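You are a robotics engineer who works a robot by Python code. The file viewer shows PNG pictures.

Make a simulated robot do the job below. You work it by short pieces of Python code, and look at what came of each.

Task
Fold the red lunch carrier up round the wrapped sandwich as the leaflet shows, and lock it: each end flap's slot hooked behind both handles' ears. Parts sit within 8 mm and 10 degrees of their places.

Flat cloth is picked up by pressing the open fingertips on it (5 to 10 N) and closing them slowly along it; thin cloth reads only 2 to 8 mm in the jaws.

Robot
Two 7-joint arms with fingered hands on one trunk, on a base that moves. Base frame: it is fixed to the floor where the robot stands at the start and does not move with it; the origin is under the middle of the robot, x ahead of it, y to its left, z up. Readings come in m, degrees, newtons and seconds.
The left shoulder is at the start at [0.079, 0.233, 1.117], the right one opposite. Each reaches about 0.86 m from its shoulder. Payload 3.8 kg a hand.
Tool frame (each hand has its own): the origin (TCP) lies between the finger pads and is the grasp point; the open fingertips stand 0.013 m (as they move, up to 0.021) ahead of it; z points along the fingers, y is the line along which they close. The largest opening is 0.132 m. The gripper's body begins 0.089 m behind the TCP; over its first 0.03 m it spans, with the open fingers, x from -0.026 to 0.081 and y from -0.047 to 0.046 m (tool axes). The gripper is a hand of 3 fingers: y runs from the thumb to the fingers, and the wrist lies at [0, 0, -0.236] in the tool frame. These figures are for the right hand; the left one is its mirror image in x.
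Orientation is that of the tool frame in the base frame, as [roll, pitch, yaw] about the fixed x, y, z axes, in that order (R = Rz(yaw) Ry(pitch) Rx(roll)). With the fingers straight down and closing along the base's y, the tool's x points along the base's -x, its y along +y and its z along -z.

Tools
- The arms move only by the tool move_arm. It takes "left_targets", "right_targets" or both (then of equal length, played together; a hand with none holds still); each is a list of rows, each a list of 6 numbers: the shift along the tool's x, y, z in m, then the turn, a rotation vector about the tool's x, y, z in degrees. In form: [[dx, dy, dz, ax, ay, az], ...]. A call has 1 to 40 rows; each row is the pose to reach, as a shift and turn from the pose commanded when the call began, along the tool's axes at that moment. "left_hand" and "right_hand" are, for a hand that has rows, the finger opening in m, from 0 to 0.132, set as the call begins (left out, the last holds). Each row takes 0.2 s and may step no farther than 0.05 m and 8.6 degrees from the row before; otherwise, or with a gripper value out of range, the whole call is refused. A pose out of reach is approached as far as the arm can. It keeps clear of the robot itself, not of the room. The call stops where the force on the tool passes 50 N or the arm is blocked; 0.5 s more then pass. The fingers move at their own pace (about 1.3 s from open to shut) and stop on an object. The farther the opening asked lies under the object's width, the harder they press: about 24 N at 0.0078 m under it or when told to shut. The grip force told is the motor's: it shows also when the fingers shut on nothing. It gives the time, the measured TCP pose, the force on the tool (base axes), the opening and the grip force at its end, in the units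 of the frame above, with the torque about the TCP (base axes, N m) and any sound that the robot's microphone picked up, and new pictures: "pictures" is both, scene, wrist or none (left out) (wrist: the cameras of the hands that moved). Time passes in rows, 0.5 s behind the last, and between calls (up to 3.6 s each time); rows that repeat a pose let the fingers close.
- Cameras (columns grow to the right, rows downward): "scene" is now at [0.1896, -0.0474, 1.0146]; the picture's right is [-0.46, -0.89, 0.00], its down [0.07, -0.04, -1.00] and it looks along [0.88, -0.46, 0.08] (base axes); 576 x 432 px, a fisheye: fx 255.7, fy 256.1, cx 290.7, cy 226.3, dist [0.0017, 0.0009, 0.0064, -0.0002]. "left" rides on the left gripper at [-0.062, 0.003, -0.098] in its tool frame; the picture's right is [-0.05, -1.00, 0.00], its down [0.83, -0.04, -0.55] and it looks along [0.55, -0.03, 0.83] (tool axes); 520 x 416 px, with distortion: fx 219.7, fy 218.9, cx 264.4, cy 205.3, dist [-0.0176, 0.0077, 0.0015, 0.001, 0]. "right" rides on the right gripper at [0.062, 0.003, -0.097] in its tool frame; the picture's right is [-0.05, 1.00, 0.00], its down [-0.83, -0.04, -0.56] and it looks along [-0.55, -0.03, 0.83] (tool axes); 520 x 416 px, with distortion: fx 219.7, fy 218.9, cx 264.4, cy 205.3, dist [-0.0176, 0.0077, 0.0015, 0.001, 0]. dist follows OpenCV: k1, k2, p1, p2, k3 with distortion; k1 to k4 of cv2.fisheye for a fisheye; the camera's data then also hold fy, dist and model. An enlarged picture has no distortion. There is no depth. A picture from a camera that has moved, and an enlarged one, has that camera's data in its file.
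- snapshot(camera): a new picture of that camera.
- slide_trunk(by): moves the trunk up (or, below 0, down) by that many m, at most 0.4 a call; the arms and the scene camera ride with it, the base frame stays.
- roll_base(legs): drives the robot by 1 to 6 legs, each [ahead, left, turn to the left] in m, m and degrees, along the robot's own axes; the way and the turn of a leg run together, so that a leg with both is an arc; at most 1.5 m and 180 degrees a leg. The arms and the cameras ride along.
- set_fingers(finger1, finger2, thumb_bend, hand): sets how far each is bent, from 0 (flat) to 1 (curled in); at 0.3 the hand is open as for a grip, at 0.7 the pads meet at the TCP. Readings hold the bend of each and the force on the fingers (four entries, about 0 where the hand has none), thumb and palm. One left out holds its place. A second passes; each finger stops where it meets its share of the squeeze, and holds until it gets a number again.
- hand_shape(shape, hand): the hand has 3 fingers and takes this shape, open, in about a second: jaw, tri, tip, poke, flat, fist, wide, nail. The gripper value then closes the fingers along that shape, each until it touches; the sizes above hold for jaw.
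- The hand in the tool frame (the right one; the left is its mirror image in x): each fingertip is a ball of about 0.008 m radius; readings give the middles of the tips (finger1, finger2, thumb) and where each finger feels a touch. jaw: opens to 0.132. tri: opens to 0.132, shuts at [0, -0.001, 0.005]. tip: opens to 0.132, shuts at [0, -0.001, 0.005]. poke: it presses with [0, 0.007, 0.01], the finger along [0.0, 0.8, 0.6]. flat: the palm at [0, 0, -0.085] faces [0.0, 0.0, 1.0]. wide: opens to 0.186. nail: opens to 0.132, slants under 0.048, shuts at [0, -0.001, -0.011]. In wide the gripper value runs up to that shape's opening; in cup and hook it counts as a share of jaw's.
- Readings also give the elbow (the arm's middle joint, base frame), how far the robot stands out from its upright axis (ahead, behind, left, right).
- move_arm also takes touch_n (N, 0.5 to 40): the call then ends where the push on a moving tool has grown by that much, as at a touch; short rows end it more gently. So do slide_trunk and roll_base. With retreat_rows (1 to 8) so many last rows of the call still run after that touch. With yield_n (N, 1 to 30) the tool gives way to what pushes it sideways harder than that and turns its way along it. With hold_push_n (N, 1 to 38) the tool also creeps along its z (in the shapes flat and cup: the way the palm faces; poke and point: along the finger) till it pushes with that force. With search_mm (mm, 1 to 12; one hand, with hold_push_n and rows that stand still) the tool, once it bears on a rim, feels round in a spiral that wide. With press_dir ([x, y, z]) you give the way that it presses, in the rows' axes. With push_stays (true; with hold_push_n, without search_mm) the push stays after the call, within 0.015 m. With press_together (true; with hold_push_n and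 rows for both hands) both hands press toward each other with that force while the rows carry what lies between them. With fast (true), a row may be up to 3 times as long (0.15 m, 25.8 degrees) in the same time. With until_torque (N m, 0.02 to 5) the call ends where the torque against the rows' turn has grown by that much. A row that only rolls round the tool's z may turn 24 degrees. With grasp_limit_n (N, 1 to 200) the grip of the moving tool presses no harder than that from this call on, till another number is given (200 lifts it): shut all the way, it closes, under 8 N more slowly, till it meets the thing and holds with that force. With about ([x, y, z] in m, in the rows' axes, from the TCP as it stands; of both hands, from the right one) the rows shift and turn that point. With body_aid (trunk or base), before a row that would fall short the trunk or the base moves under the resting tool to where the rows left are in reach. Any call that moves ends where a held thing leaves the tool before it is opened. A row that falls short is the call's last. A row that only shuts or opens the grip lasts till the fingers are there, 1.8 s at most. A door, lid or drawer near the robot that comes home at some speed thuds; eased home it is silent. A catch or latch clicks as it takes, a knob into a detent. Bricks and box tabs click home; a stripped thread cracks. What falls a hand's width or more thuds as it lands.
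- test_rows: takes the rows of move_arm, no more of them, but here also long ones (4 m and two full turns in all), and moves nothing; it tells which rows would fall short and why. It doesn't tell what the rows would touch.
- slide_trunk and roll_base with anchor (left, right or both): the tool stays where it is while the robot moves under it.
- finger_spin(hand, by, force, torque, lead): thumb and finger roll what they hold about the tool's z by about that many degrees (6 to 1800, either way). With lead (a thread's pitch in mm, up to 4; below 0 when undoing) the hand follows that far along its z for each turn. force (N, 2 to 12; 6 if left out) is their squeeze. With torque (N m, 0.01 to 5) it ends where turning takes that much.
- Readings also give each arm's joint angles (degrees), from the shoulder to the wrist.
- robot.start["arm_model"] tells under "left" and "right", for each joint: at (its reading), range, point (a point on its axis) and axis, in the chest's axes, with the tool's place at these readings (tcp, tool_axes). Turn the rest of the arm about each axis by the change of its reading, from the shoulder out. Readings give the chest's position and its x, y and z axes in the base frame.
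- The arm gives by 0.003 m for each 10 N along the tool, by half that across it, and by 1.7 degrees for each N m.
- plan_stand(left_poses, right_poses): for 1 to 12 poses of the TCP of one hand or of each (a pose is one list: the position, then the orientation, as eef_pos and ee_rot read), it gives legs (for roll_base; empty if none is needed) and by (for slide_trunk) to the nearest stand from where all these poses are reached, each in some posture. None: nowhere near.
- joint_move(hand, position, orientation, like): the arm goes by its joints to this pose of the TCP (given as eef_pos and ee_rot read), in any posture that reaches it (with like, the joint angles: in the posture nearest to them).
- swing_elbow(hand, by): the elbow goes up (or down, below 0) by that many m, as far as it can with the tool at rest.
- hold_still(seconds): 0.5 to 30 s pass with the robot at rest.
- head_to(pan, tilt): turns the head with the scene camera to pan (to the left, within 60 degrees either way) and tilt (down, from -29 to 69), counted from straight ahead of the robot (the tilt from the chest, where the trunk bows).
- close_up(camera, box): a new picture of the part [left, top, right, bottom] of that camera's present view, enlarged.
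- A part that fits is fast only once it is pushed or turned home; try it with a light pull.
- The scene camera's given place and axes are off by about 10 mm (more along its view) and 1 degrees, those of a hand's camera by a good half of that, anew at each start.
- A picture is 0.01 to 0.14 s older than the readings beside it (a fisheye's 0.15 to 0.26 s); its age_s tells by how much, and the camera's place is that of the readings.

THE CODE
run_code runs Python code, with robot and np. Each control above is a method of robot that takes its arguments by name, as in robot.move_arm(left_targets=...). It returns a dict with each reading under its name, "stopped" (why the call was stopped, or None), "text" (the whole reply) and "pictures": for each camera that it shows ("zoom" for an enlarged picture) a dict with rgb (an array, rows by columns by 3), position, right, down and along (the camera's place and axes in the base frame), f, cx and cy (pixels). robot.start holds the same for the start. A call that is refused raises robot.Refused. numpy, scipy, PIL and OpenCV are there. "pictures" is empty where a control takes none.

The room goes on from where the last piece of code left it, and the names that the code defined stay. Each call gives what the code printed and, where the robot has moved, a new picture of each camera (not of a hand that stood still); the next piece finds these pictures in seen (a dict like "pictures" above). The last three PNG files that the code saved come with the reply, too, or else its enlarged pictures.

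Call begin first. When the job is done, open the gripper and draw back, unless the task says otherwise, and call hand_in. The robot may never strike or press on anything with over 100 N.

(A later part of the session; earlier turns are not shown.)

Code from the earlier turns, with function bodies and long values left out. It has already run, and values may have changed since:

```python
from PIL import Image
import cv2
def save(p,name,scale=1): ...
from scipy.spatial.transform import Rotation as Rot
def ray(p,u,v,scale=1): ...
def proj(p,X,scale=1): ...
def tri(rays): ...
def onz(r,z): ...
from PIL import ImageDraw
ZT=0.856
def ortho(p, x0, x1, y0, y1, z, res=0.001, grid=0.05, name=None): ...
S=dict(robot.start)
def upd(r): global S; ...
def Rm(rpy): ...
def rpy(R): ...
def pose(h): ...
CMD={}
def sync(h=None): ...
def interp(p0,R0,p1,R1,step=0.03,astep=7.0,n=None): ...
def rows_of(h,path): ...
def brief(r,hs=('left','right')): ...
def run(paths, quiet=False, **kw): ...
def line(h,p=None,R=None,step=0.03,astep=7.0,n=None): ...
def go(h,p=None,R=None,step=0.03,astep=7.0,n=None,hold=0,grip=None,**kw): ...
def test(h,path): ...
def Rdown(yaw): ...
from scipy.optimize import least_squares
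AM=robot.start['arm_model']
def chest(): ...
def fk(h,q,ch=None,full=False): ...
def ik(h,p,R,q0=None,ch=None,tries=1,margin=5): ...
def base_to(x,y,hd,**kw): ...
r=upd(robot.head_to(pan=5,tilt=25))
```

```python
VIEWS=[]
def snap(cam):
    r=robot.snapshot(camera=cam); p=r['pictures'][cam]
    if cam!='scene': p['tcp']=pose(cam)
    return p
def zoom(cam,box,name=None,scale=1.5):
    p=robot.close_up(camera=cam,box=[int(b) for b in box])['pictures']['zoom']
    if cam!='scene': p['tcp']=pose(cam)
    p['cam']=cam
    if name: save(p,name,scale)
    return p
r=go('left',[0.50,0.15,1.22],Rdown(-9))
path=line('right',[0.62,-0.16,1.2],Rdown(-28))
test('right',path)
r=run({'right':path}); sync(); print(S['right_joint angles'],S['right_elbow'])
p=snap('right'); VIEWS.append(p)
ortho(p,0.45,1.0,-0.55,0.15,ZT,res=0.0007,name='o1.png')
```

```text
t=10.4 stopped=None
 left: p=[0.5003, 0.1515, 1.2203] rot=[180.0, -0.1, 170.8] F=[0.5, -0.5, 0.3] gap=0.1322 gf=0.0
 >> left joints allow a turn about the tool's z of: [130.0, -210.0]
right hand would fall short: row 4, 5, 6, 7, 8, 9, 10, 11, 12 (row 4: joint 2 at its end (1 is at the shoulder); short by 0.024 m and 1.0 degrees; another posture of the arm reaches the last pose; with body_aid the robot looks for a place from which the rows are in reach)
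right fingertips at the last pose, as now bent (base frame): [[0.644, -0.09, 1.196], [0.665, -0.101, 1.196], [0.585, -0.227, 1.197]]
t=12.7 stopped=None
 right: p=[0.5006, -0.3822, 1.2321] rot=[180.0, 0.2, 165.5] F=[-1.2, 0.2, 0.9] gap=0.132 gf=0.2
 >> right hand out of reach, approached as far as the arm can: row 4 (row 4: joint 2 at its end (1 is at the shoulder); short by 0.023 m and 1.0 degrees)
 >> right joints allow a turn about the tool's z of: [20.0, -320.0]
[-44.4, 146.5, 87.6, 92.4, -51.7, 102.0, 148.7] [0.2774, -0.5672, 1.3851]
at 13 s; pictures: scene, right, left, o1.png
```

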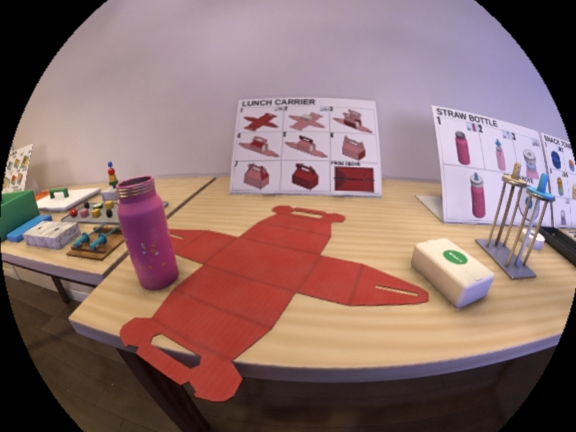

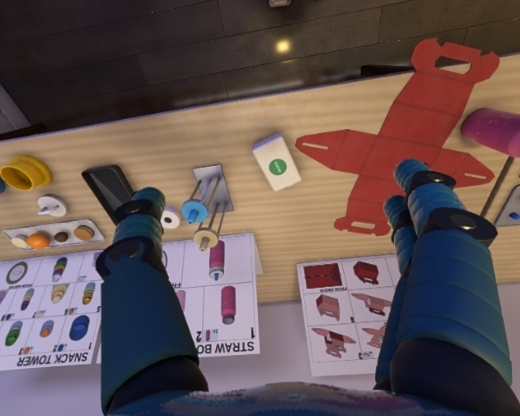

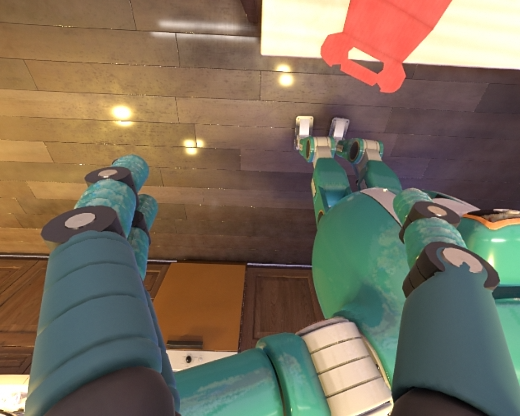

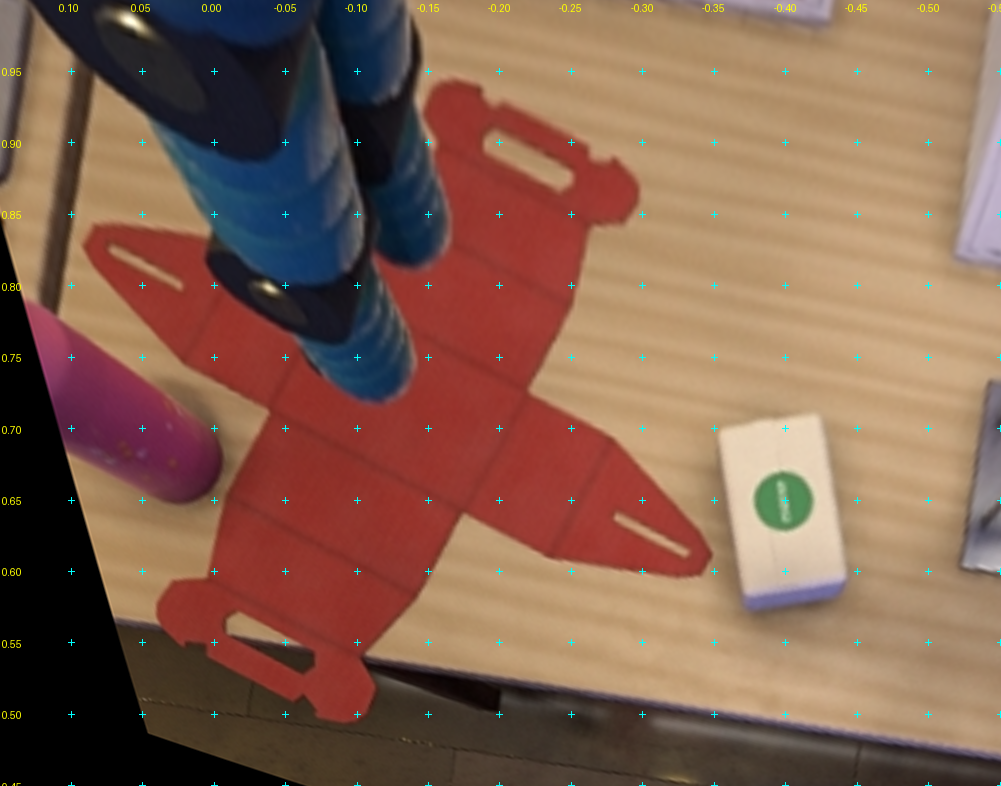

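```python
def sols(h,p,R,tries=25,ch=None):
    out=[]
    rg=np.array(AM[h]['range'])
    for e,q in ik(h,np.array(p,float),R,tries=tries,ch=ch,margin=2):
        if e<0.05:
            m=np.min(np.minimum(q-rg[:,0],rg[:,1]-q)); out.append((m,q,fk(h,q,ch,True)[2][3]))
    out.sort(key=lambda x:-x[0]); return out
for pp,RR in [([0.62,-0.16,1.2],Rdown(-28)),([0.63,-0.40,0.89],Rdown(8)),([0.71,-0.13,0.89],Rdown(62)),([0.71,-0.13,1.0],Rdown(62))]:
    print(pp)
    for m,q,e in sols('right',pp,RR,15)[:6]: print('  ',round(m),q.round(0),e.round(2))
```

```text
[0.62, -0.16, 1.2]
   14 [ 152.   21. -133.   64.  -14.   81.  149.] [ 0.36 -0.31  1.45]
   2 [132.  29. -92.  65. -52.  94. 170.] [ 0.42 -0.38  1.4 ]
   2 [ 115.   24.  -57.   64.  100. -113.   -1.] [ 0.46 -0.38  1.32]
   2 [ 115.   24.  -57.   64.  100. -113.   -1.] [ 0.46 -0.38  1.32]
[0.63, -0.4, 0.89]
   40 [ 87.  55. -85.  91. -88.  75. 126.] [ 0.4  -0.58  1.2 ]
   19 [  67.   48.  -52.   90. -106.   96.  124.] [ 0.39 -0.58  1.1 ]
   17 [ 65.  47. -50.  90.  72. -98. -57.] [ 0.39 -0.57  1.09]
   4 [ 122.   40. -143.   90.  -41.   40.  107.] [ 0.43 -0.47  1.34]
   2 [ 123.   39. -145.   90.  141.  -39.  -75.] [ 0.43 -0.46  1.34]
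   2 [123. -17. 145.  90.  79.  64.  31.] [ 0.44 -0.21  1.25]
[0.71, -0.13, 0.89]
   28 [ 96.   5. -80.  39. -88.  82.  71.] [ 0.48 -0.31  1.17]
   28 [ 96.   5. -80.  39. -88.  82.  71.] [ 0.48 -0.31  1.17]
   27 [ 95.   4. -77.  39. -92.  83.  71.] [ 0.48 -0.31  1.16]
   27 [ 104.    4. -103.   39.  117.  -73. -111.] [ 0.48 -0.3   1.2 ]
   26 [ 107.    3. -112.   39.  -53.   70.   67.] [ 0.47 -0.29  1.21]
   26 [  92.    3.  -67.   39. -102.   87.   71.] [ 0.47 -0.31  1.15]
[0.71, -0.13, 1.0]
   31 [ 118.    8. -110.   41.  -48.   78.   67.] [ 0.47 -0.3   1.28]
   19 [ 102.    8.  -65.   41.   85.  -96. -107.] [ 0.48 -0.32  1.21]
   9 [  94.    1.  -38.   41.   56. -106. -111.] [ 0.47 -0.3   1.17]
   2 [  90.   -8.  -12.   40. -154.  113.   60.] [ 0.46 -0.27  1.14]
   2 [  90.   -8.  -12.   40.   26. -113. -120.] [ 0.46 -0.27  1.14]
at 13 s; pictures: none, as the robot has not moved
```

```python
def jmove(h,p,R,like=None):
    kw={} if like is None else {'like':[float(x) for x in like]}
    r=upd(robot.joint_move(hand=h,position=[float(x) for x in p],orientation=[float(x) for x in rpy(R)],**kw)); sync(h); brief(r,[h]); print(S[h+'_joint angles'],S[h+'_elbow']); return r
e,q=ik('right',np.array([0.58,-0.33,1.2]),Rdown(30),q0=[130,40,-100,70,-45,85,105])[0]; print(e,q)
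r=jmove('right',[0.58,-0.33,1.2],Rdown(30),q)
p=snap('right'); VIEWS.append(p)
ortho(p,0.45,1.0,-0.55,0.15,ZT,res=0.0007,name='o1.png')
```

```text
1.177244548457155e-06 [ 136.0576   57.489  -102.6197   89.3582  -50.0773   89.9618  103.5182]
Traceback (most recent call last):
  File "code11", line 6, in <module>
    r=jmove('right',[0.58,-0.33,1.2],Rdown(30),q)
  File "code11", line 4, in jmove
    r=upd(robot.joint_move(hand=h,position=[float(x) for x in p],orientation=[float(x) for x in rpy(R)],**kw)); sync(h); brief(r,[h]); print(S[h+'_joint angles'],S[h+'_elbow']); return r
          ~~~~~~~~~~~~~~~~^^^^^^^^^^^^^^^^^^^^^^^^^^^^^^^^^^^^^^^^^^^^^^^^^^^^^^^^^^^^^^^^^^^^^^^^^^^^^^^^^^^
Refused: it found no way there; nothing moved
at 13 s; pictures: scene
```

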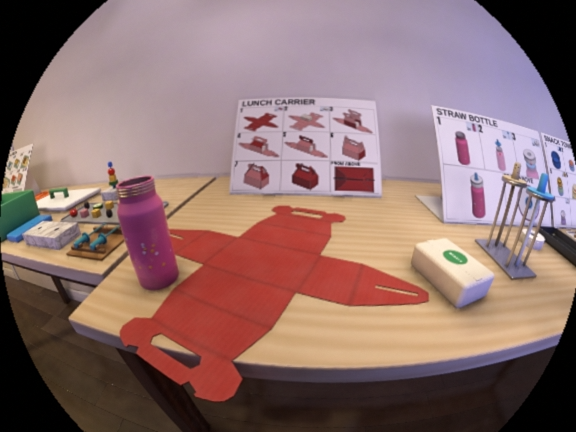

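```python
q0=np.array(S['right_joint angles']); q1=q.copy()
for t in np.linspace(0,1,9):
    a,B,pts=fk('right',q0+(q1-q0)*t,full=True); print((q0+(q1-q0)*t).round(0),a,B[:,2],pts[3])
```

```text
[-44. 146.  88.  92. -52. 102. 149.] [ 0.5018 -0.3827  1.2313] [ 0.0044  0.0004 -1.    ] [ 0.2787 -0.5661  1.3868]
[-22. 135.  64.  92. -51. 100. 143.] [ 0.4864 -0.4811  1.2773] [ 0.1527 -0.0213 -0.9881] [ 0.1987 -0.5951  1.4014]
[  1. 124.  40.  92. -51.  99. 137.] [ 0.4608 -0.5617  1.288 ] [ 0.2666  0.0713 -0.9612] [ 0.1399 -0.6295  1.3726]
[ 23. 113.  16.  91. -51.  97. 132.] [ 0.4573 -0.6024  1.2601] [ 0.3318  0.2427 -0.9116] [ 0.1238 -0.6621  1.3194]
[ 46. 102.  -8.  91. -51.  96. 126.] [ 0.4885 -0.5885  1.2191] [ 0.3115  0.4284 -0.8482] [ 0.156  -0.6822  1.27  ]
[ 68.  91. -31.  90. -51.  94. 120.] [ 0.5351 -0.5234  1.1915] [ 0.196   0.5447 -0.8154] [ 0.2227 -0.6798  1.2504]
[ 91.  80. -55.  90. -50.  93. 115.] [ 0.568  -0.4333  1.1824] [ 0.0438  0.518  -0.8543] [ 0.2961 -0.6496  1.274 ]
[114.  69. -79.  90. -50.  91. 109.] [ 0.5784 -0.3582  1.1836] [-0.0436  0.3227 -0.9455] [ 0.3454 -0.5932  1.3361]
[ 136.   57. -103.   89.  -50.   90.  104.] [ 0.58 -0.33  1.2 ] [ 0. -0. -1.] [ 0.3485 -0.5184  1.4176]
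at 13 s; pictures: none, as the robot has not moved
```

```python
for t in [0.25,0.5,0.75,1.0]:
    qq=q0+(q1-q0)*t; a,B=fk('right',qq)
    r=jmove('right',a,B,qq)
    if r['stopped']: break
p=snap('right'); VIEWS.append(p)
ortho(p,0.45,1.0,-0.55,0.15,ZT,res=0.0007,name='o1.png')
```

```text
t=15.0 stopped=None
 right: p=[0.4606, -0.5628, 1.288] rot=[168.2, 10.8, 147.7] F=[-0.2, 0.5, -0.3] gap=0.132 gf=0.1
[1.9, 125.1, 37.2, 91.4, -50.3, 97.9, 136.3] [0.137, -0.6279, 1.374]
t=17.1 stopped=None
 right: p=[0.487, -0.5889, 1.2217] rot=[148.6, 6.4, 154.2] F=[-0.2, -0.5, 0.7] gap=0.132 gf=0.0
[47.1, 102.2, -8.8, 90.8, -50.7, 95.9, 126.1] [0.1549, -0.6822, 1.272]
t=19.3 stopped=None
 right: p=[0.5673, -0.4341, 1.1847] rot=[149.3, 6.0, -175.1] F=[-0.3, 0.0, -0.5] gap=0.132 gf=0.1
[90.3, 79.3, -53.5, 90.0, -51.1, 93.7, 115.2] [0.2968, -0.6521, 1.2737]
t=21.6 stopped=None
 right: p=[0.5778, -0.3307, 1.1983] rot=[-180.0, -0.1, -150.2] F=[-0.5, -0.8, 0.9] gap=0.132 gf=0.0
[134.1, 57.8, -100.1, 89.6, -51.4, 91.0, 104.6] [0.3499, -0.5242, 1.4106]
at 22 s; pictures: scene, right, o1.png
```

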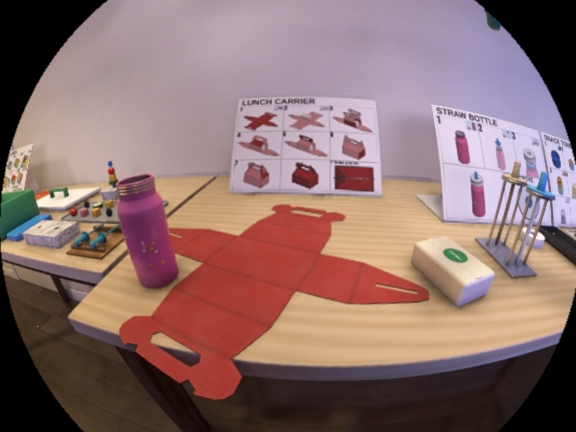

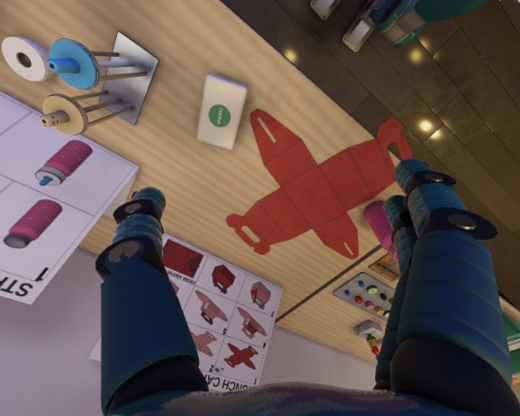

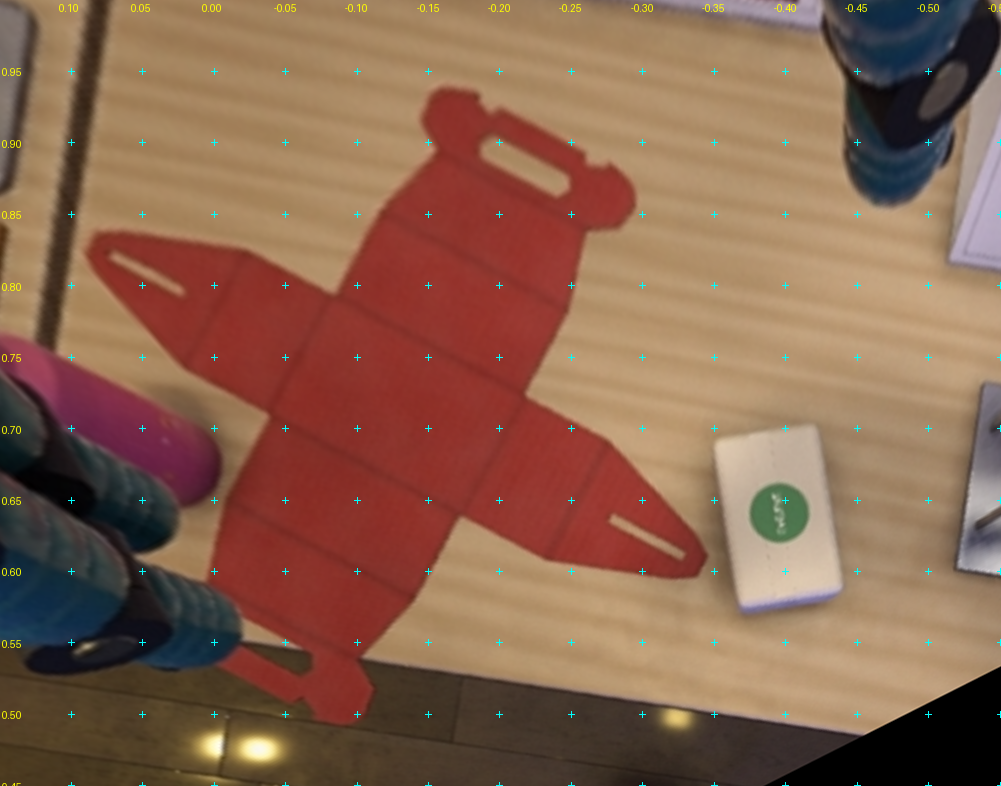

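```python
def goc(h,p=None,R=None,**kw):
    path=line(h,p,R,kw.pop('step',0.03),kw.pop('astep',7.0))
    t=robot.test_rows(**{h+'_targets':rows_of(h,path[:40])})['text']
    if 'every row is in reach' not in t:
        print('NOT MOVED:',t); raise SystemExit
    path+=[path[-1]]*kw.pop('hold',1)
    g=kw.pop('grip',None)
    if g is not None: kw[h+'_hand']=g
    r=run({h:path},**kw); sync(h); return r
def zoom_at(cam,X,half,name=None,scale=1.5):
    p=snap(cam); u,v=proj(p,X)[0]; H,W=p['rgb'].shape[:2]
    hw=half; hh=half*H/W if cam!='scene' else half
    u=np.clip(u,hw,W-hw); v=np.clip(v,hh,H-hh)
    return zoom(cam,[u-hw,v-hh,u+hw,v+hh],name,scale)
C=np.array([0.716,-0.13,ZT])
ZV=[]
goc('right',[0.68,-0.2,1.16],Rdown(62)); print(S['right_joint angles'])
ZV.append(zoom_at('right',C,150,'z0.png',2)); VIEWS.append(snap('right'))
goc('right',[0.70,-0.15,1.16],Rdown(152)); print(S['right_joint angles'])
ZV.append(zoom_at('right',C,150,'z1.png',2)); VIEWS.append(snap('right'))
```

```text
t=23.4 stopped=None
 right: p=[0.68, -0.199, 1.1601] rot=[179.9, 0.1, -118.1] F=[0.7, -0.7, -0.4] gap=0.132 gf=0.0
 >> right joints allow a turn about the tool's z of: [110.0, -240.0]
[125.4, 26.1, -93.7, 52.3, -56.3, 94.7, 69.2]
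t=26.4 stopped=None
 right: p=[0.7002, -0.1496, 1.1607] rot=[180.0, 0.1, -27.8] F=[0.2, 0.4, 0.6] gap=0.132 gf=0.1
 >> right joints allow a turn about the tool's z of: [200.0, -140.0]
[123.1, 11.2, -84.5, 29.3, -65.4, 102.1, -26.4]
at 26 s; pictures: scene, right, z0.png, z1.png
```

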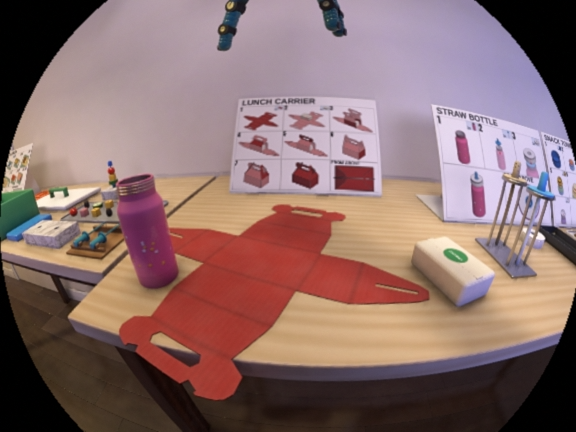

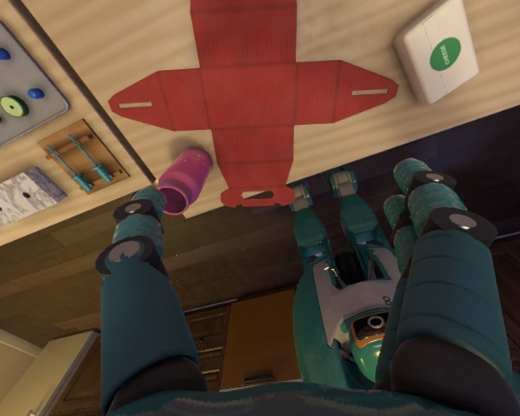

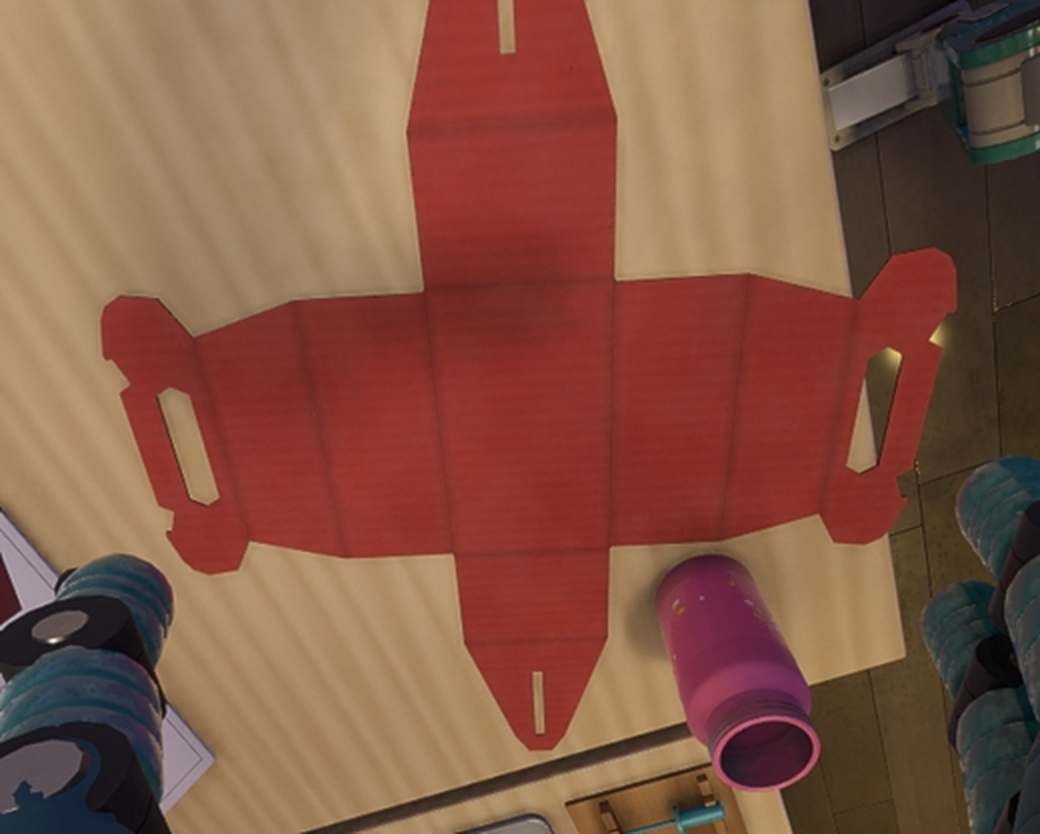

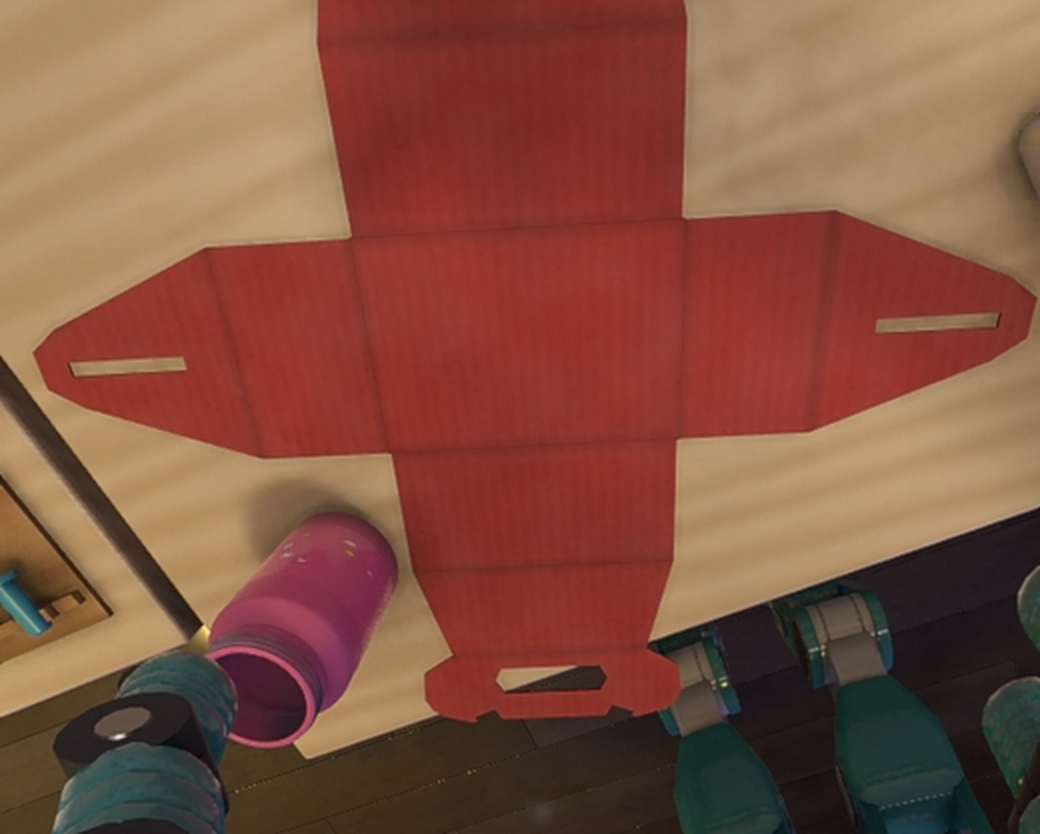

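```python
def ortho_l(p,C,ang,u0,u1,v0,v1,res=0.0002,grid=0.01,name=None):
    a=np.radians(ang); ev=np.array([np.cos(a),np.sin(a),0]); eu=np.array([-np.sin(a),np.cos(a),0])
    vs=np.arange(v1,v0,-res); us=np.arange(u1,u0,-res)
    U,V=np.meshgrid(us,vs)
    Pw=C+U.reshape(-1,1)*eu+V.reshape(-1,1)*ev
    uv=proj(p,Pw).astype(np.float32)
    im=cv2.remap(np.asarray(p['rgb']).astype(np.uint8),uv[:,0].reshape(U.shape),uv[:,1].reshape(U.shape),cv2.INTER_CUBIC)
    I=Image.fromarray(im); d=ImageDraw.Draw(I)
    if grid:
        for gx in np.arange(np.ceil(v0/grid)*grid,v1,grid):
            for gy in np.arange(np.ceil(u0/grid)*grid,u1,grid):
                u=(u1-gy)/res; v=(v1-gx)/res
                d.line([u-2,v,u+2,v],fill=(0,255,255)); d.line([u,v-2,u,v+2],fill=(0,255,255))
            d.text((2,(v1-gx)/res-5),f'{gx*1000:.0f}',fill=(0,0,255))
        for gy in np.arange(np.ceil(u0/grid)*grid,u1,grid):
            d.text(((u1-gy)/res-8,2),f'{gy*1000:.0f}',fill=(0,0,255))
    if name: I.save(name)
    return I
def cor(p,pts,s=2): return [onz(ray(p,*a,s),ZT) for a in pts]
for p,pts in [(ZV[0],[(615,280),(424,291),(454,554),(610,546)]),(ZV[1],[(678,437),(686,218),(350,238),(392,453)])]:
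    c=np.array(cor(p,pts)); print(c,c.mean(0),np.linalg.norm(c-np.roll(c,1,0),axis=1),np.degrees(np.arctan2(*(c[1]-c[0]+c[2]-c[3])[1::-1])))
goc('right',[0.64,-0.26,1.10],Rdown(62)); print(S['right_joint angles'])
VIEWS.append(snap('right'))
ang=-27.7; a=np.radians(ang); ev=np.array([np.cos(a),np.sin(a),0]); eu=np.array([-np.sin(a),np.cos(a),0])
p=zoom_at('right',C-0.17*eu,80); ZV.append(p); ortho_l(p,C,ang,-0.26,-0.06,-0.07,0.07,name='z0.png')
p=zoom_at('right',C-0.2*ev,65); ZV.append(p); ortho_l(p,C,ang,-0.1,0.1,-0.24,-0.10,name='z1.png')
```

```text
[[ 0.6398 -0.1685  0.856 ]
 [ 0.7239 -0.2133  0.856 ]
 [ 0.7939 -0.0809  0.856 ]
 [ 0.7098 -0.0366  0.856 ]] [ 0.7169 -0.1249  0.856 ] [0.1493 0.0952 0.1498 0.095 ] -27.910998600808938
[[ 0.6435 -0.178   0.856 ]
 [ 0.7266 -0.223   0.856 ]
 [ 0.7973 -0.0887  0.856 ]
 [ 0.7125 -0.0456  0.856 ]] [ 0.7199 -0.1338  0.856 ] [0.1493 0.0945 0.1518 0.0952] -27.677577038616562
t=29.3 stopped=None
 right: p=[0.641, -0.2621, 1.1012] rot=[-179.7, -0.2, -118.1] F=[-0.4, -0.7, 0.0] gap=0.132 gf=0.1
 >> right joints allow a turn about the tool's z of: [120.0, -250.0]
[123.5, 42.3, -99.0, 80.7, -58.0, 82.1, 76.0]
at 29 s; pictures: scene, right, z0.png, z1.png
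```

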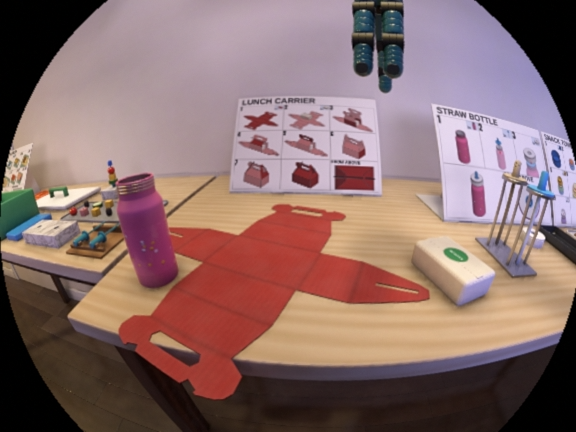

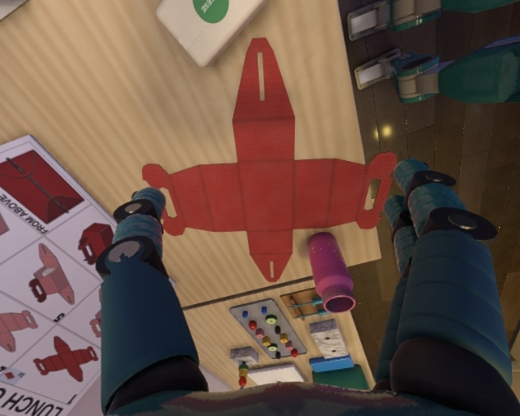

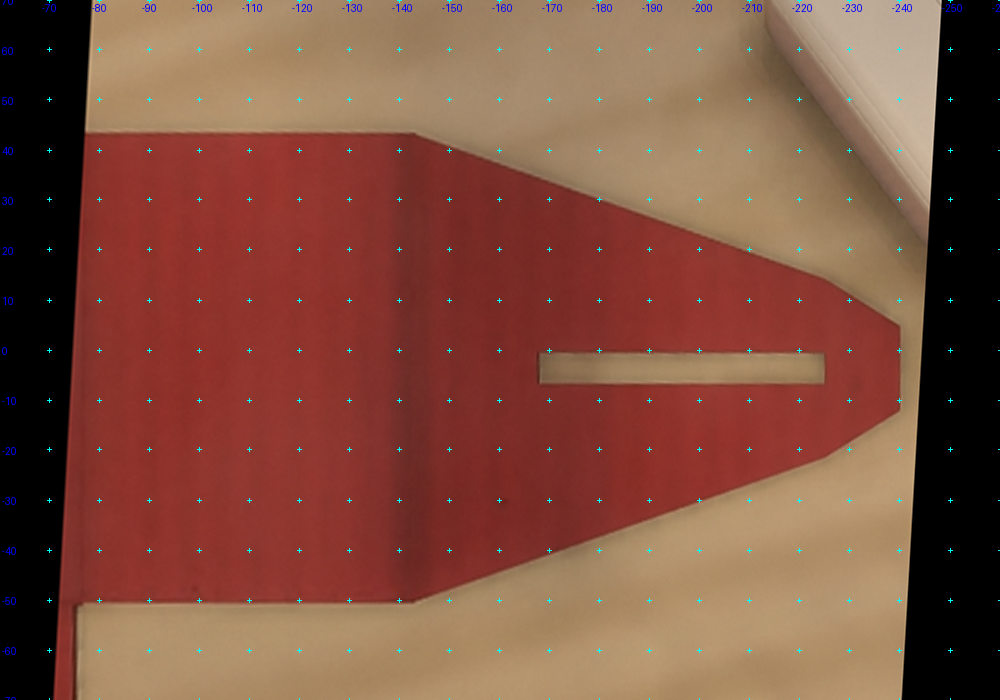

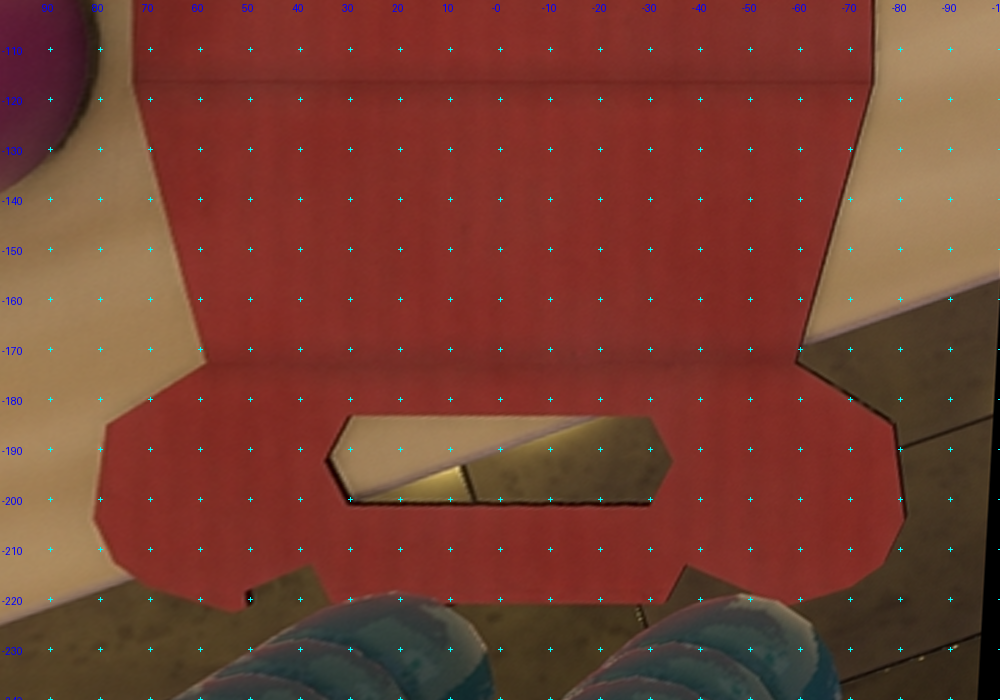

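```python
for p in VIEWS+ZV: p['cam']='right'
goc('right',[0.56,-0.38,1.15],Rdown(100)); p=snap('right'); p['cam']='right'; VIEWS.append(p)
def addv(h):
    p=snap(h); p['cam']=h; VIEWS.append(p); return p
addv('left')
goc('left',[0.62,0.02,1.16],Rdown(45)); print(S['left_joint angles']); addv('left')
goc('left',[0.60,0.0,1.14],Rdown(100)); print(S['left_joint angles']); addv('left')
goc('left',[0.62,-0.08,1.14],Rdown(152)); print(S['left_joint angles']); addv('left')
goc('left',[0.68,-0.08,1.14],Rdown(62)); print(S['left_joint angles']); addv('left')
addv('scene')
save(np.concatenate([np.concatenate([VIEWS[-5]['rgb'],VIEWS[-4]['rgb']],1),np.concatenate([VIEWS[-3]['rgb'],VIEWS[-2]['rgb']],1)],0),'m.png')
```

```text
t=31.3 stopped=None
 right: p=[0.5592, -0.3812, 1.1476] rot=[180.0, 0.0, -80.0] F=[0.4, 0.2, -0.8] gap=0.132 gf=0.0
 >> right joints allow a turn about the tool's z of: [160.0, -210.0]
t=33.5 stopped=None
 left: p=[0.6186, 0.0193, 1.1624] rot=[-179.7, 0.5, -134.8] F=[-0.3, 0.2, 0.7] gap=0.1322 gf=0.0
 >> left joints allow a turn about the tool's z of: [190.0, -160.0]
[106.7, 70.6, -67.9, 101.2, -67.7, 103.7, 22.3]
t=35.5 stopped=None
 left: p=[0.5993, -0.0005, 1.1401] rot=[179.6, -0.2, -80.0] F=[0.3, -0.4, 0.2] gap=0.1322 gf=0.0
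 >> left joints allow a turn about the tool's z of: [260.0, -100.0]
[110.3, 70.7, -75.4, 106.1, -65.0, 96.8, 80.2]
t=37.5 stopped=None
 left: p=[0.621, -0.0796, 1.141] rot=[-179.7, 0.1, -27.9] F=[-0.2, 0.2, -0.2] gap=0.1322 gf=0.1
 >> left joints allow a turn about the tool's z of: [310.0, -40.0]
[116.3, 56.7, -81.8, 95.0, -64.5, 93.8, 134.5]
t=40.5 stopped=None
 left: p=[0.6776, -0.0797, 1.1396] rot=[180.0, -0.2, -118.1] F=[0.2, -0.3, 0.7] gap=0.1322 gf=0.1
 >> left joints allow a turn about the tool's z of: [210.0, -140.0]
[109.1, 50.8, -73.4, 80.4, -72.3, 100.7, 36.2]
at 41 s; pictures: scene, right, left, m.png
```

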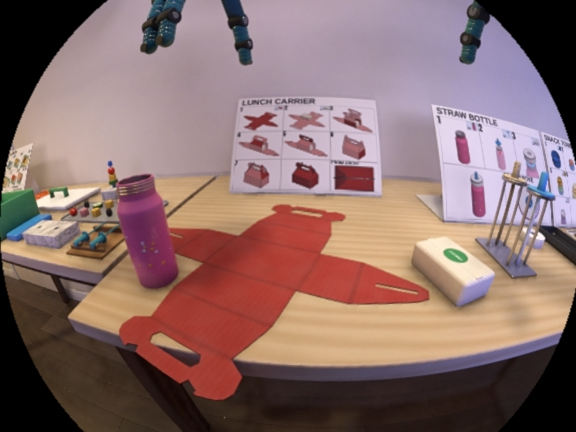

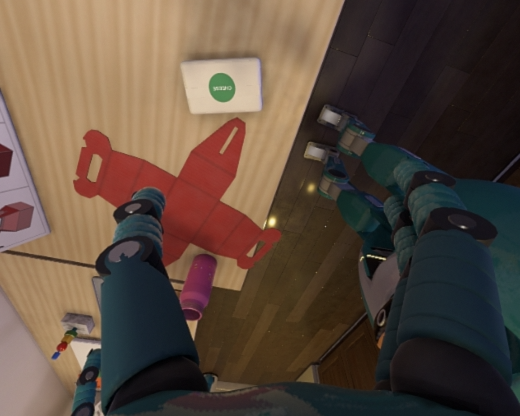

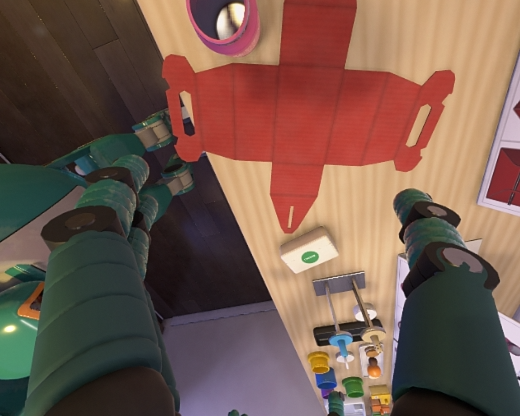

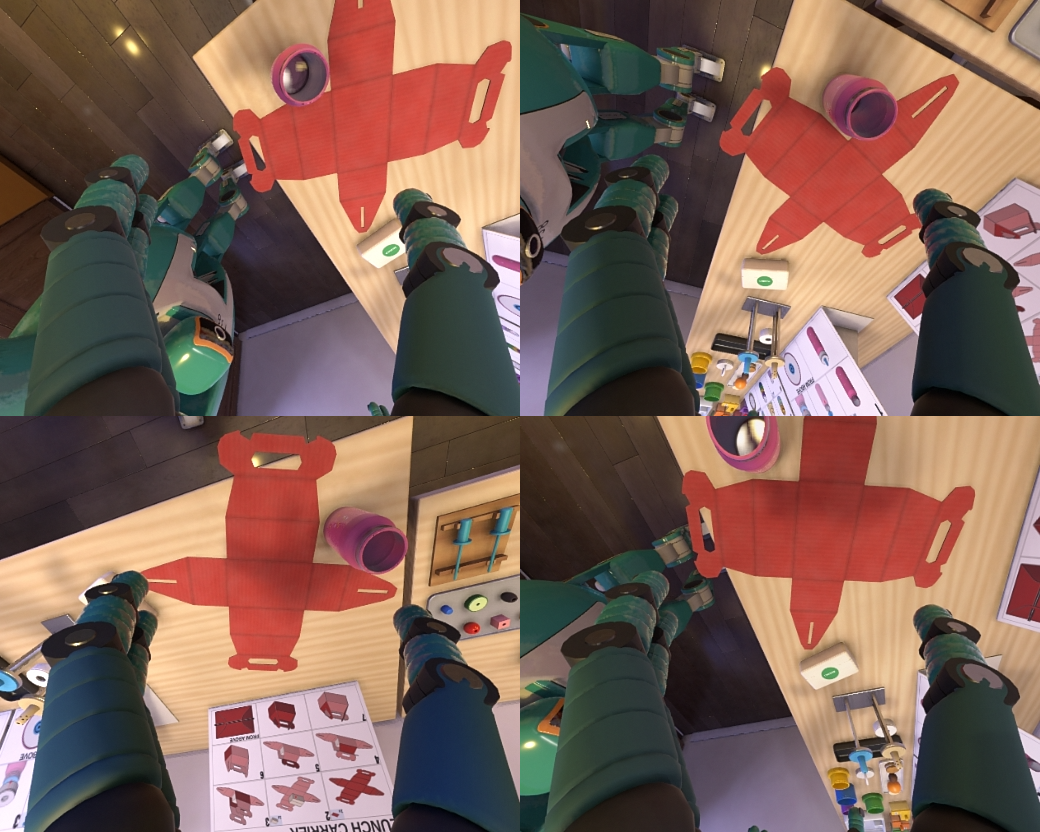

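```python
from scipy.ndimage import map_coordinates, gaussian_filter
# quadrant outline (u,v) mm, from +u tip to +v middle
Q=[(240,0),(240,8.5),(225,17.7),(142.5,47),(75,47),(74,47.5),(74,113),(59,169),(79,181.5),(81,200),(77,209),(70,214),(53,219),(50,218),(50,214.5),(37.5,209.5),(33.5,217),(0,217)]
def outline_pts(ds=6):
    P=[];N=[]
    for su in (1,-1):
        for sv in (1,-1):
            for a,b in zip(Q[:-1],Q[1:]):
                a=np.array(a,float);b=np.array(b,float);L=np.linalg.norm(b-a)
                if L<8: continue
                t=(b-a)/L; n=np.array([t[1],-t[0]])
                for s in np.arange(3,L-2.5,ds):
                    P.append((a+t*s)*[su,sv]);N.append(n*[su,sv])
    return np.array(P)/1000,np.array(N)
OP,ON=outline_pts()
CAL={c:np.zeros(6) for c in ['left','right','scene']}
def fix(p,cal=None):
    c=CAL[p['cam']] if cal is None else cal
    R=np.stack([p['right'],p['down'],p['along']],1)
    U,_,Vt=np.linalg.svd(R); R=U@Vt
    q=dict(p); q['position']=p['position']+R@c[:3]
    R=R@Rot.from_rotvec(c[3:]).as_matrix(); q['right'],q['down'],q['along']=R.T
    return q
def redness(p):
    if 'red' not in p:
        a=np.asarray(p['rgb']).astype(float)+8
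        r=(a[...,0]-a[...,1])/(a[...,0]+a[...,1])
        r=np.where(a[...,2]>a[...,1]*1.35,0.0,r)
        p['red']=gaussian_filter(r,0.6)
    return p['red']
def L2W(b,uv,sc=1):
    a=b[3]; ev=np.array([np.cos(a),np.sin(a),0]); eu=np.array([-np.sin(a),np.cos(a),0])
    return b[:3]+sc*(uv[:,:1]*eu+uv[:,1:2]*ev)
def match(p,b,rng,sc=1):
    q=fix(p); W=L2W(b,OP,sc); W2=L2W(b,OP+ON*0.001,sc); W3=L2W(b,OP+ON[:,::-1]*[1,-1]*0.001,sc)
    uv=proj(q,W); t=proj(q,W3)-uv; n0=proj(q,W2)-uv; n=t[:,::-1]*[1,-1]; n/=np.linalg.norm(n,axis=1)[:,None]; n*=np.sign((n*n0).sum(1))[:,None]
    R=redness(p); H,Wd=R.shape; k=rng*p['f']/220
    ss=np.arange(-k,k+.01,0.25); out=[]
    front=((W-q['position'])@q['along'])/np.linalg.norm(W-q['position'],axis=1)>0.5
    for i in range(len(uv)):
        if not front[i] or not(k+3<uv[i,0]<Wd-k-3 and k+3<uv[i,1]<H-k-3): continue
        pts=uv[i]+ss[:,None]*n[i]
        f=lambda o: map_coordinates(R,[(pts+o*n[i])[:,1],(pts+o*n[i])[:,0]],order=1)
        g=f(-0.7)-f(0.7); j=g.argmax()
        if g[j]>0.07 and f(-2.5)[j]>0.27 and 0.02<f(2.5)[j]<0.2: out.append((i,pts[j],n[i]))
    if not out: return None
    return np.array([o[0] for o in out]),np.array([o[1] for o in out]),np.array([o[2] for o in out])
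ALL=VIEWS+ZV
b=np.r_[0.718,-0.129,0.856,np.radians(-27.8)]; sc=1.0
cams=['left','right','scene']
for rng in [8,6,4,2.5,2]:
    M=[match(p,b,rng,sc) for p in ALL]
    def res(x):
        r=[]
        for p,m in zip(ALL,M):
            if m is None: continue
            c=x[5+6*cams.index(p['cam']):][:6]
            uv=proj(fix(p,c),L2W(x[:4],OP[m[0]],x[4])); r.append(((uv-m[1])*m[2]).sum(1)*220/p['f'])
        r.append((x[5:].reshape(3,6)/np.array([.005]*3+[.01]*3)).ravel()*1.0)
        return np.concatenate(r)
    x0=np.r_[b,sc,np.concatenate([CAL[c] for c in cams])]
    o=least_squares(res,x0,loss='soft_l1',f_scale=0.5,x_scale=0.001)
    b=o.x[:4]; sc=o.x[4]
    for i,c in enumerate(cams): CAL[c]=o.x[5+6*i:11+6*i]
    print(rng,len(o.fun),np.median(abs(o.fun)),b[:3],np.degrees(b[3]),sc)
for c in cams: print(c,CAL[c][:3]*1000,np.degrees(CAL[c][3:]))
for p,m in zip(ALL,M):
    if m is not None:
        uv=proj(fix(p),L2W(b,OP[m[0]],sc)); print(p['cam'],len(m[0]),np.median(abs(((uv-m[1])*m[2]).sum(1)*220/p['f'])).round(2),end=' | ')
```

```text
8 3137 0.35619080711860684 [ 0.7244 -0.1256  0.8338] -27.718371798818293 1.0546621522955746
6 3258 0.3302537919017636 [ 0.7244 -0.1255  0.8327] -27.700974684334938 1.056116164895051
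4 3282 0.27129527261901054 [ 0.7244 -0.1255  0.8322] -27.70276636693876 1.0561272948859426
2.5 3290 0.2844651130189315 [ 0.7244 -0.1255  0.8324] -27.703861057463282 1.0561903808678672
2 3292 0.27367856677310953 [ 0.7244 -0.1255  0.8323] -27.705105250305984 1.05618974944084
left [-4.1769 -5.2499  8.278 ] [ 0.5409 -0.0367 -0.3186]
right [-5.3714 -4.6046  0.3088] [-0.06   -0.196  -0.2993]
scene [-7.8751 15.5642 12.7161] [-0.6116  0.0819  0.3463]
right 236 0.25 | right 255 0.25 | right 258 0.49 | right 212 0.49 | right 255 0.26 | right 221 0.25 | left 58 0.26 | left 232 0.25 | left 244 0.5 | left 256 0.51 | left 226 0.49 | scene 235 0.15 | right 248 0.35 | right 210 0.34 | right 63 0.75 | right 65 0.47 |
at 41 s; pictures: none, as the robot has not moved
```

```python
goc('left',[0.56,0.12,1.18],Rdown(45))
goc('right',[0.58,-0.24,1.0],Rdown(100),grip=0.02)
goc('right',[0.58,-0.24,0.89])
r=go('right',[0.58,-0.24,0.83],step=0.004,touch_n=2.5)
print(S['right_fingertips'],S['right_finger forces'])
r=upd(robot.hold_still(seconds=0.5)); brief(r,['right'])
p,R=pose('right'); print([p+R@np.array(t)-[0,0,0.008] for t in S['right_fingertips']])
goc('right',[0.58,-0.24,0.95])
```

```text
t=42.7 stopped=None
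 left: p=[0.5612, 0.1193, 1.1808] rot=[-179.8, -0.1, -135.1] F=[0.8, -0.3, -0.6] gap=0.1322 gf=0.0
 >> left joints allow a turn about the tool's z of: [190.0, -160.0]
t=44.8 stopped=None
 right: p=[0.5813, -0.237, 1.0015] rot=[-179.9, 0.0, -80.1] F=[-0.4, 0.2, -0.3] gap=0.0261 gf=4.9
 >> right joints allow a turn about the tool's z of: [150.0, -230.0]
t=46.2 stopped=None
 right: p=[0.5778, -0.2388, 0.8914] rot=[180.0, 0.0, -80.1] F=[0.4, -0.4, 0.4] gap=0.0201 gf=0.0
 >> right joints allow a turn about the tool's z of: [150.0, -230.0]
t=49.0 stopped=stopped in row 12 (right hand): the force on the tool changed by as much as was asked; the commanded pose now lies on the row's line, as far along as the tool got
 right: p=[0.5798, -0.2399, 0.8556] rot=[-179.9, 0.0, -80.1] F=[0.0, 0.0, 1.0] gap=0.0203 gf=0.0
 >> right_touch: [-, -, [0.0013, -0.0221, 0.0152]]
 >> right joints allow a turn about the tool's z of: [150.0, -230.0]
 >> stopped in row 12 (right hand): the force on the tool changed by as much as was asked; the commanded pose now lies on the row's line, as far along as the tool got
[[0.012, 0.0179, 0.0049], [-0.0122, 0.0174, 0.005], [0.0003, -0.0195, 0.0037]] [0.0, 0.0, 0.0, 0.0, 0.3, 0.1]
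t=49.5 stopped=None
 right: p=[0.5798, -0.2399, 0.8556] rot=[-179.9, 0.0, -80.1] F=[0.2, -0.1, 0.0] gap=0.0203 gf=0.0
 >> left_mean force: [-0.44, 0.32, 0.11]
 >> right_mean force: [-0.37, -0.22, 0.34]
 >> right_touch: [-, -, [0.0013, -0.0214, 0.0151]]
[array([ 0.5642, -0.2548,  0.8427]), array([ 0.5606, -0.2309,  0.8426]), array([ 0.5991, -0.2368,  0.8439])]
t=50.8 stopped=None
 right: p=[0.5797, -0.2393, 0.9486] rot=[180.0, 0.1, -80.1] F=[0.1, 0.0, 0.3] gap=0.0202 gf=0.0
 >> right joints allow a turn about the tool's z of: [150.0, -230.0]
at 51 s; pictures: scene, right, left
```

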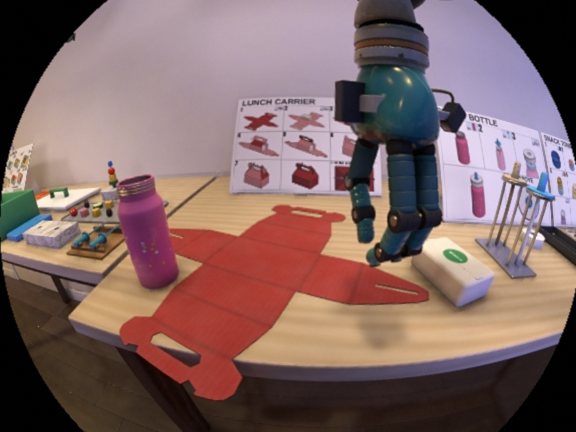

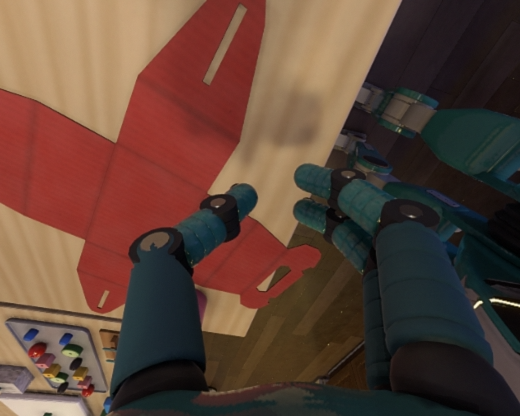

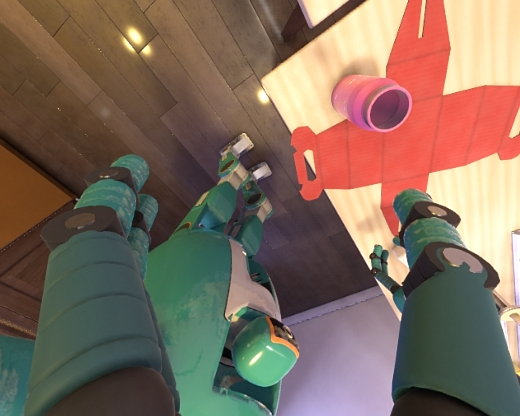

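```python
addv('right'); addv('left')
ALL=VIEWS+ZV
def fitall(zfix,rngs):
    global b,sc,M
    for rng in rngs:
        M=[match(p,b,rng,sc) for p in ALL]
        def res(x):
            r=[]
            for p,m in zip(ALL,M):
                if m is None: continue
                c=x[5+6*cams.index(p['cam']):][:6]
                uv=proj(fix(p,c),L2W(x[:4],OP[m[0]],x[4])); r.append(((uv-m[1])*m[2]).sum(1)*220/p['f'])
            r.append((x[5:].reshape(3,6)/np.array([.005]*3+[.01]*3)).ravel()*1.0)
            if zfix: r.append(np.ones(400)*(x[2]-zfix)*1000)
            return np.concatenate(r)
        x0=np.r_[b,sc,np.concatenate([CAL[c] for c in cams])]
        o=least_squares(res,x0,loss='soft_l1',f_scale=0.5,x_scale=0.001)
        b=o.x[:4]; sc=o.x[4]
        for i,c in enumerate(cams): CAL[c]=o.x[5+6*i:11+6*i]
        print(rng,len(o.fun),round(o.cost,1),b[:3],np.degrees(b[3]),sc)
    for c in cams: print(c,CAL[c][:3]*1000,np.degrees(CAL[c][3:]))
fitall(None,[5,3])
fitall(0.841,[4,3,2])
ZT=0.8395
ortho_l(fix(VIEWS[-2]),b[:3],np.degrees(b[3]),-0.26,-0.06,-0.07,0.07,name='z0.png')
ortho_l(fix(ZV[3]),b[:3],np.degrees(b[3]),-0.1,0.1,-0.24,-0.10,name='z1.png')
```

```text
5 3603 371.3 [ 0.7244 -0.1254  0.8322] -27.681773739785797 1.0565984821664103
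3 3614 362.1 [ 0.7244 -0.1254  0.8324] -27.68101409010365 1.0566174632534902
left [-3.7637 -5.2453  8.0724] [ 0.5391 -0.0785 -0.3724]
right [-5.2982 -4.7769 -0.1952] [-0.1005 -0.2077 -0.3176]
scene [-7.7544 15.4329 12.59  ] [-0.6205  0.059   0.3457]
4 4010 368.4 [ 0.7244 -0.1254  0.841 ] -27.678713425382703 1.0565525544920114
3 4017 363.1 [ 0.7244 -0.1254  0.841 ] -27.679798983270732 1.056588213864131
2 4023 356.6 [ 0.7245 -0.1254  0.841 ] -27.68076626329144 1.0566011565336308
left [-3.8273 -0.5346  0.9554] [ 0.5344 -0.068  -0.3654]
right [-5.3143  0.0207 -7.3542] [-0.1    -0.2067 -0.3161]
scene [-7.8578  7.732   8.9523] [-0.6057  0.0665  0.3254]
at 51 s; pictures: z0.png, z1.png
```

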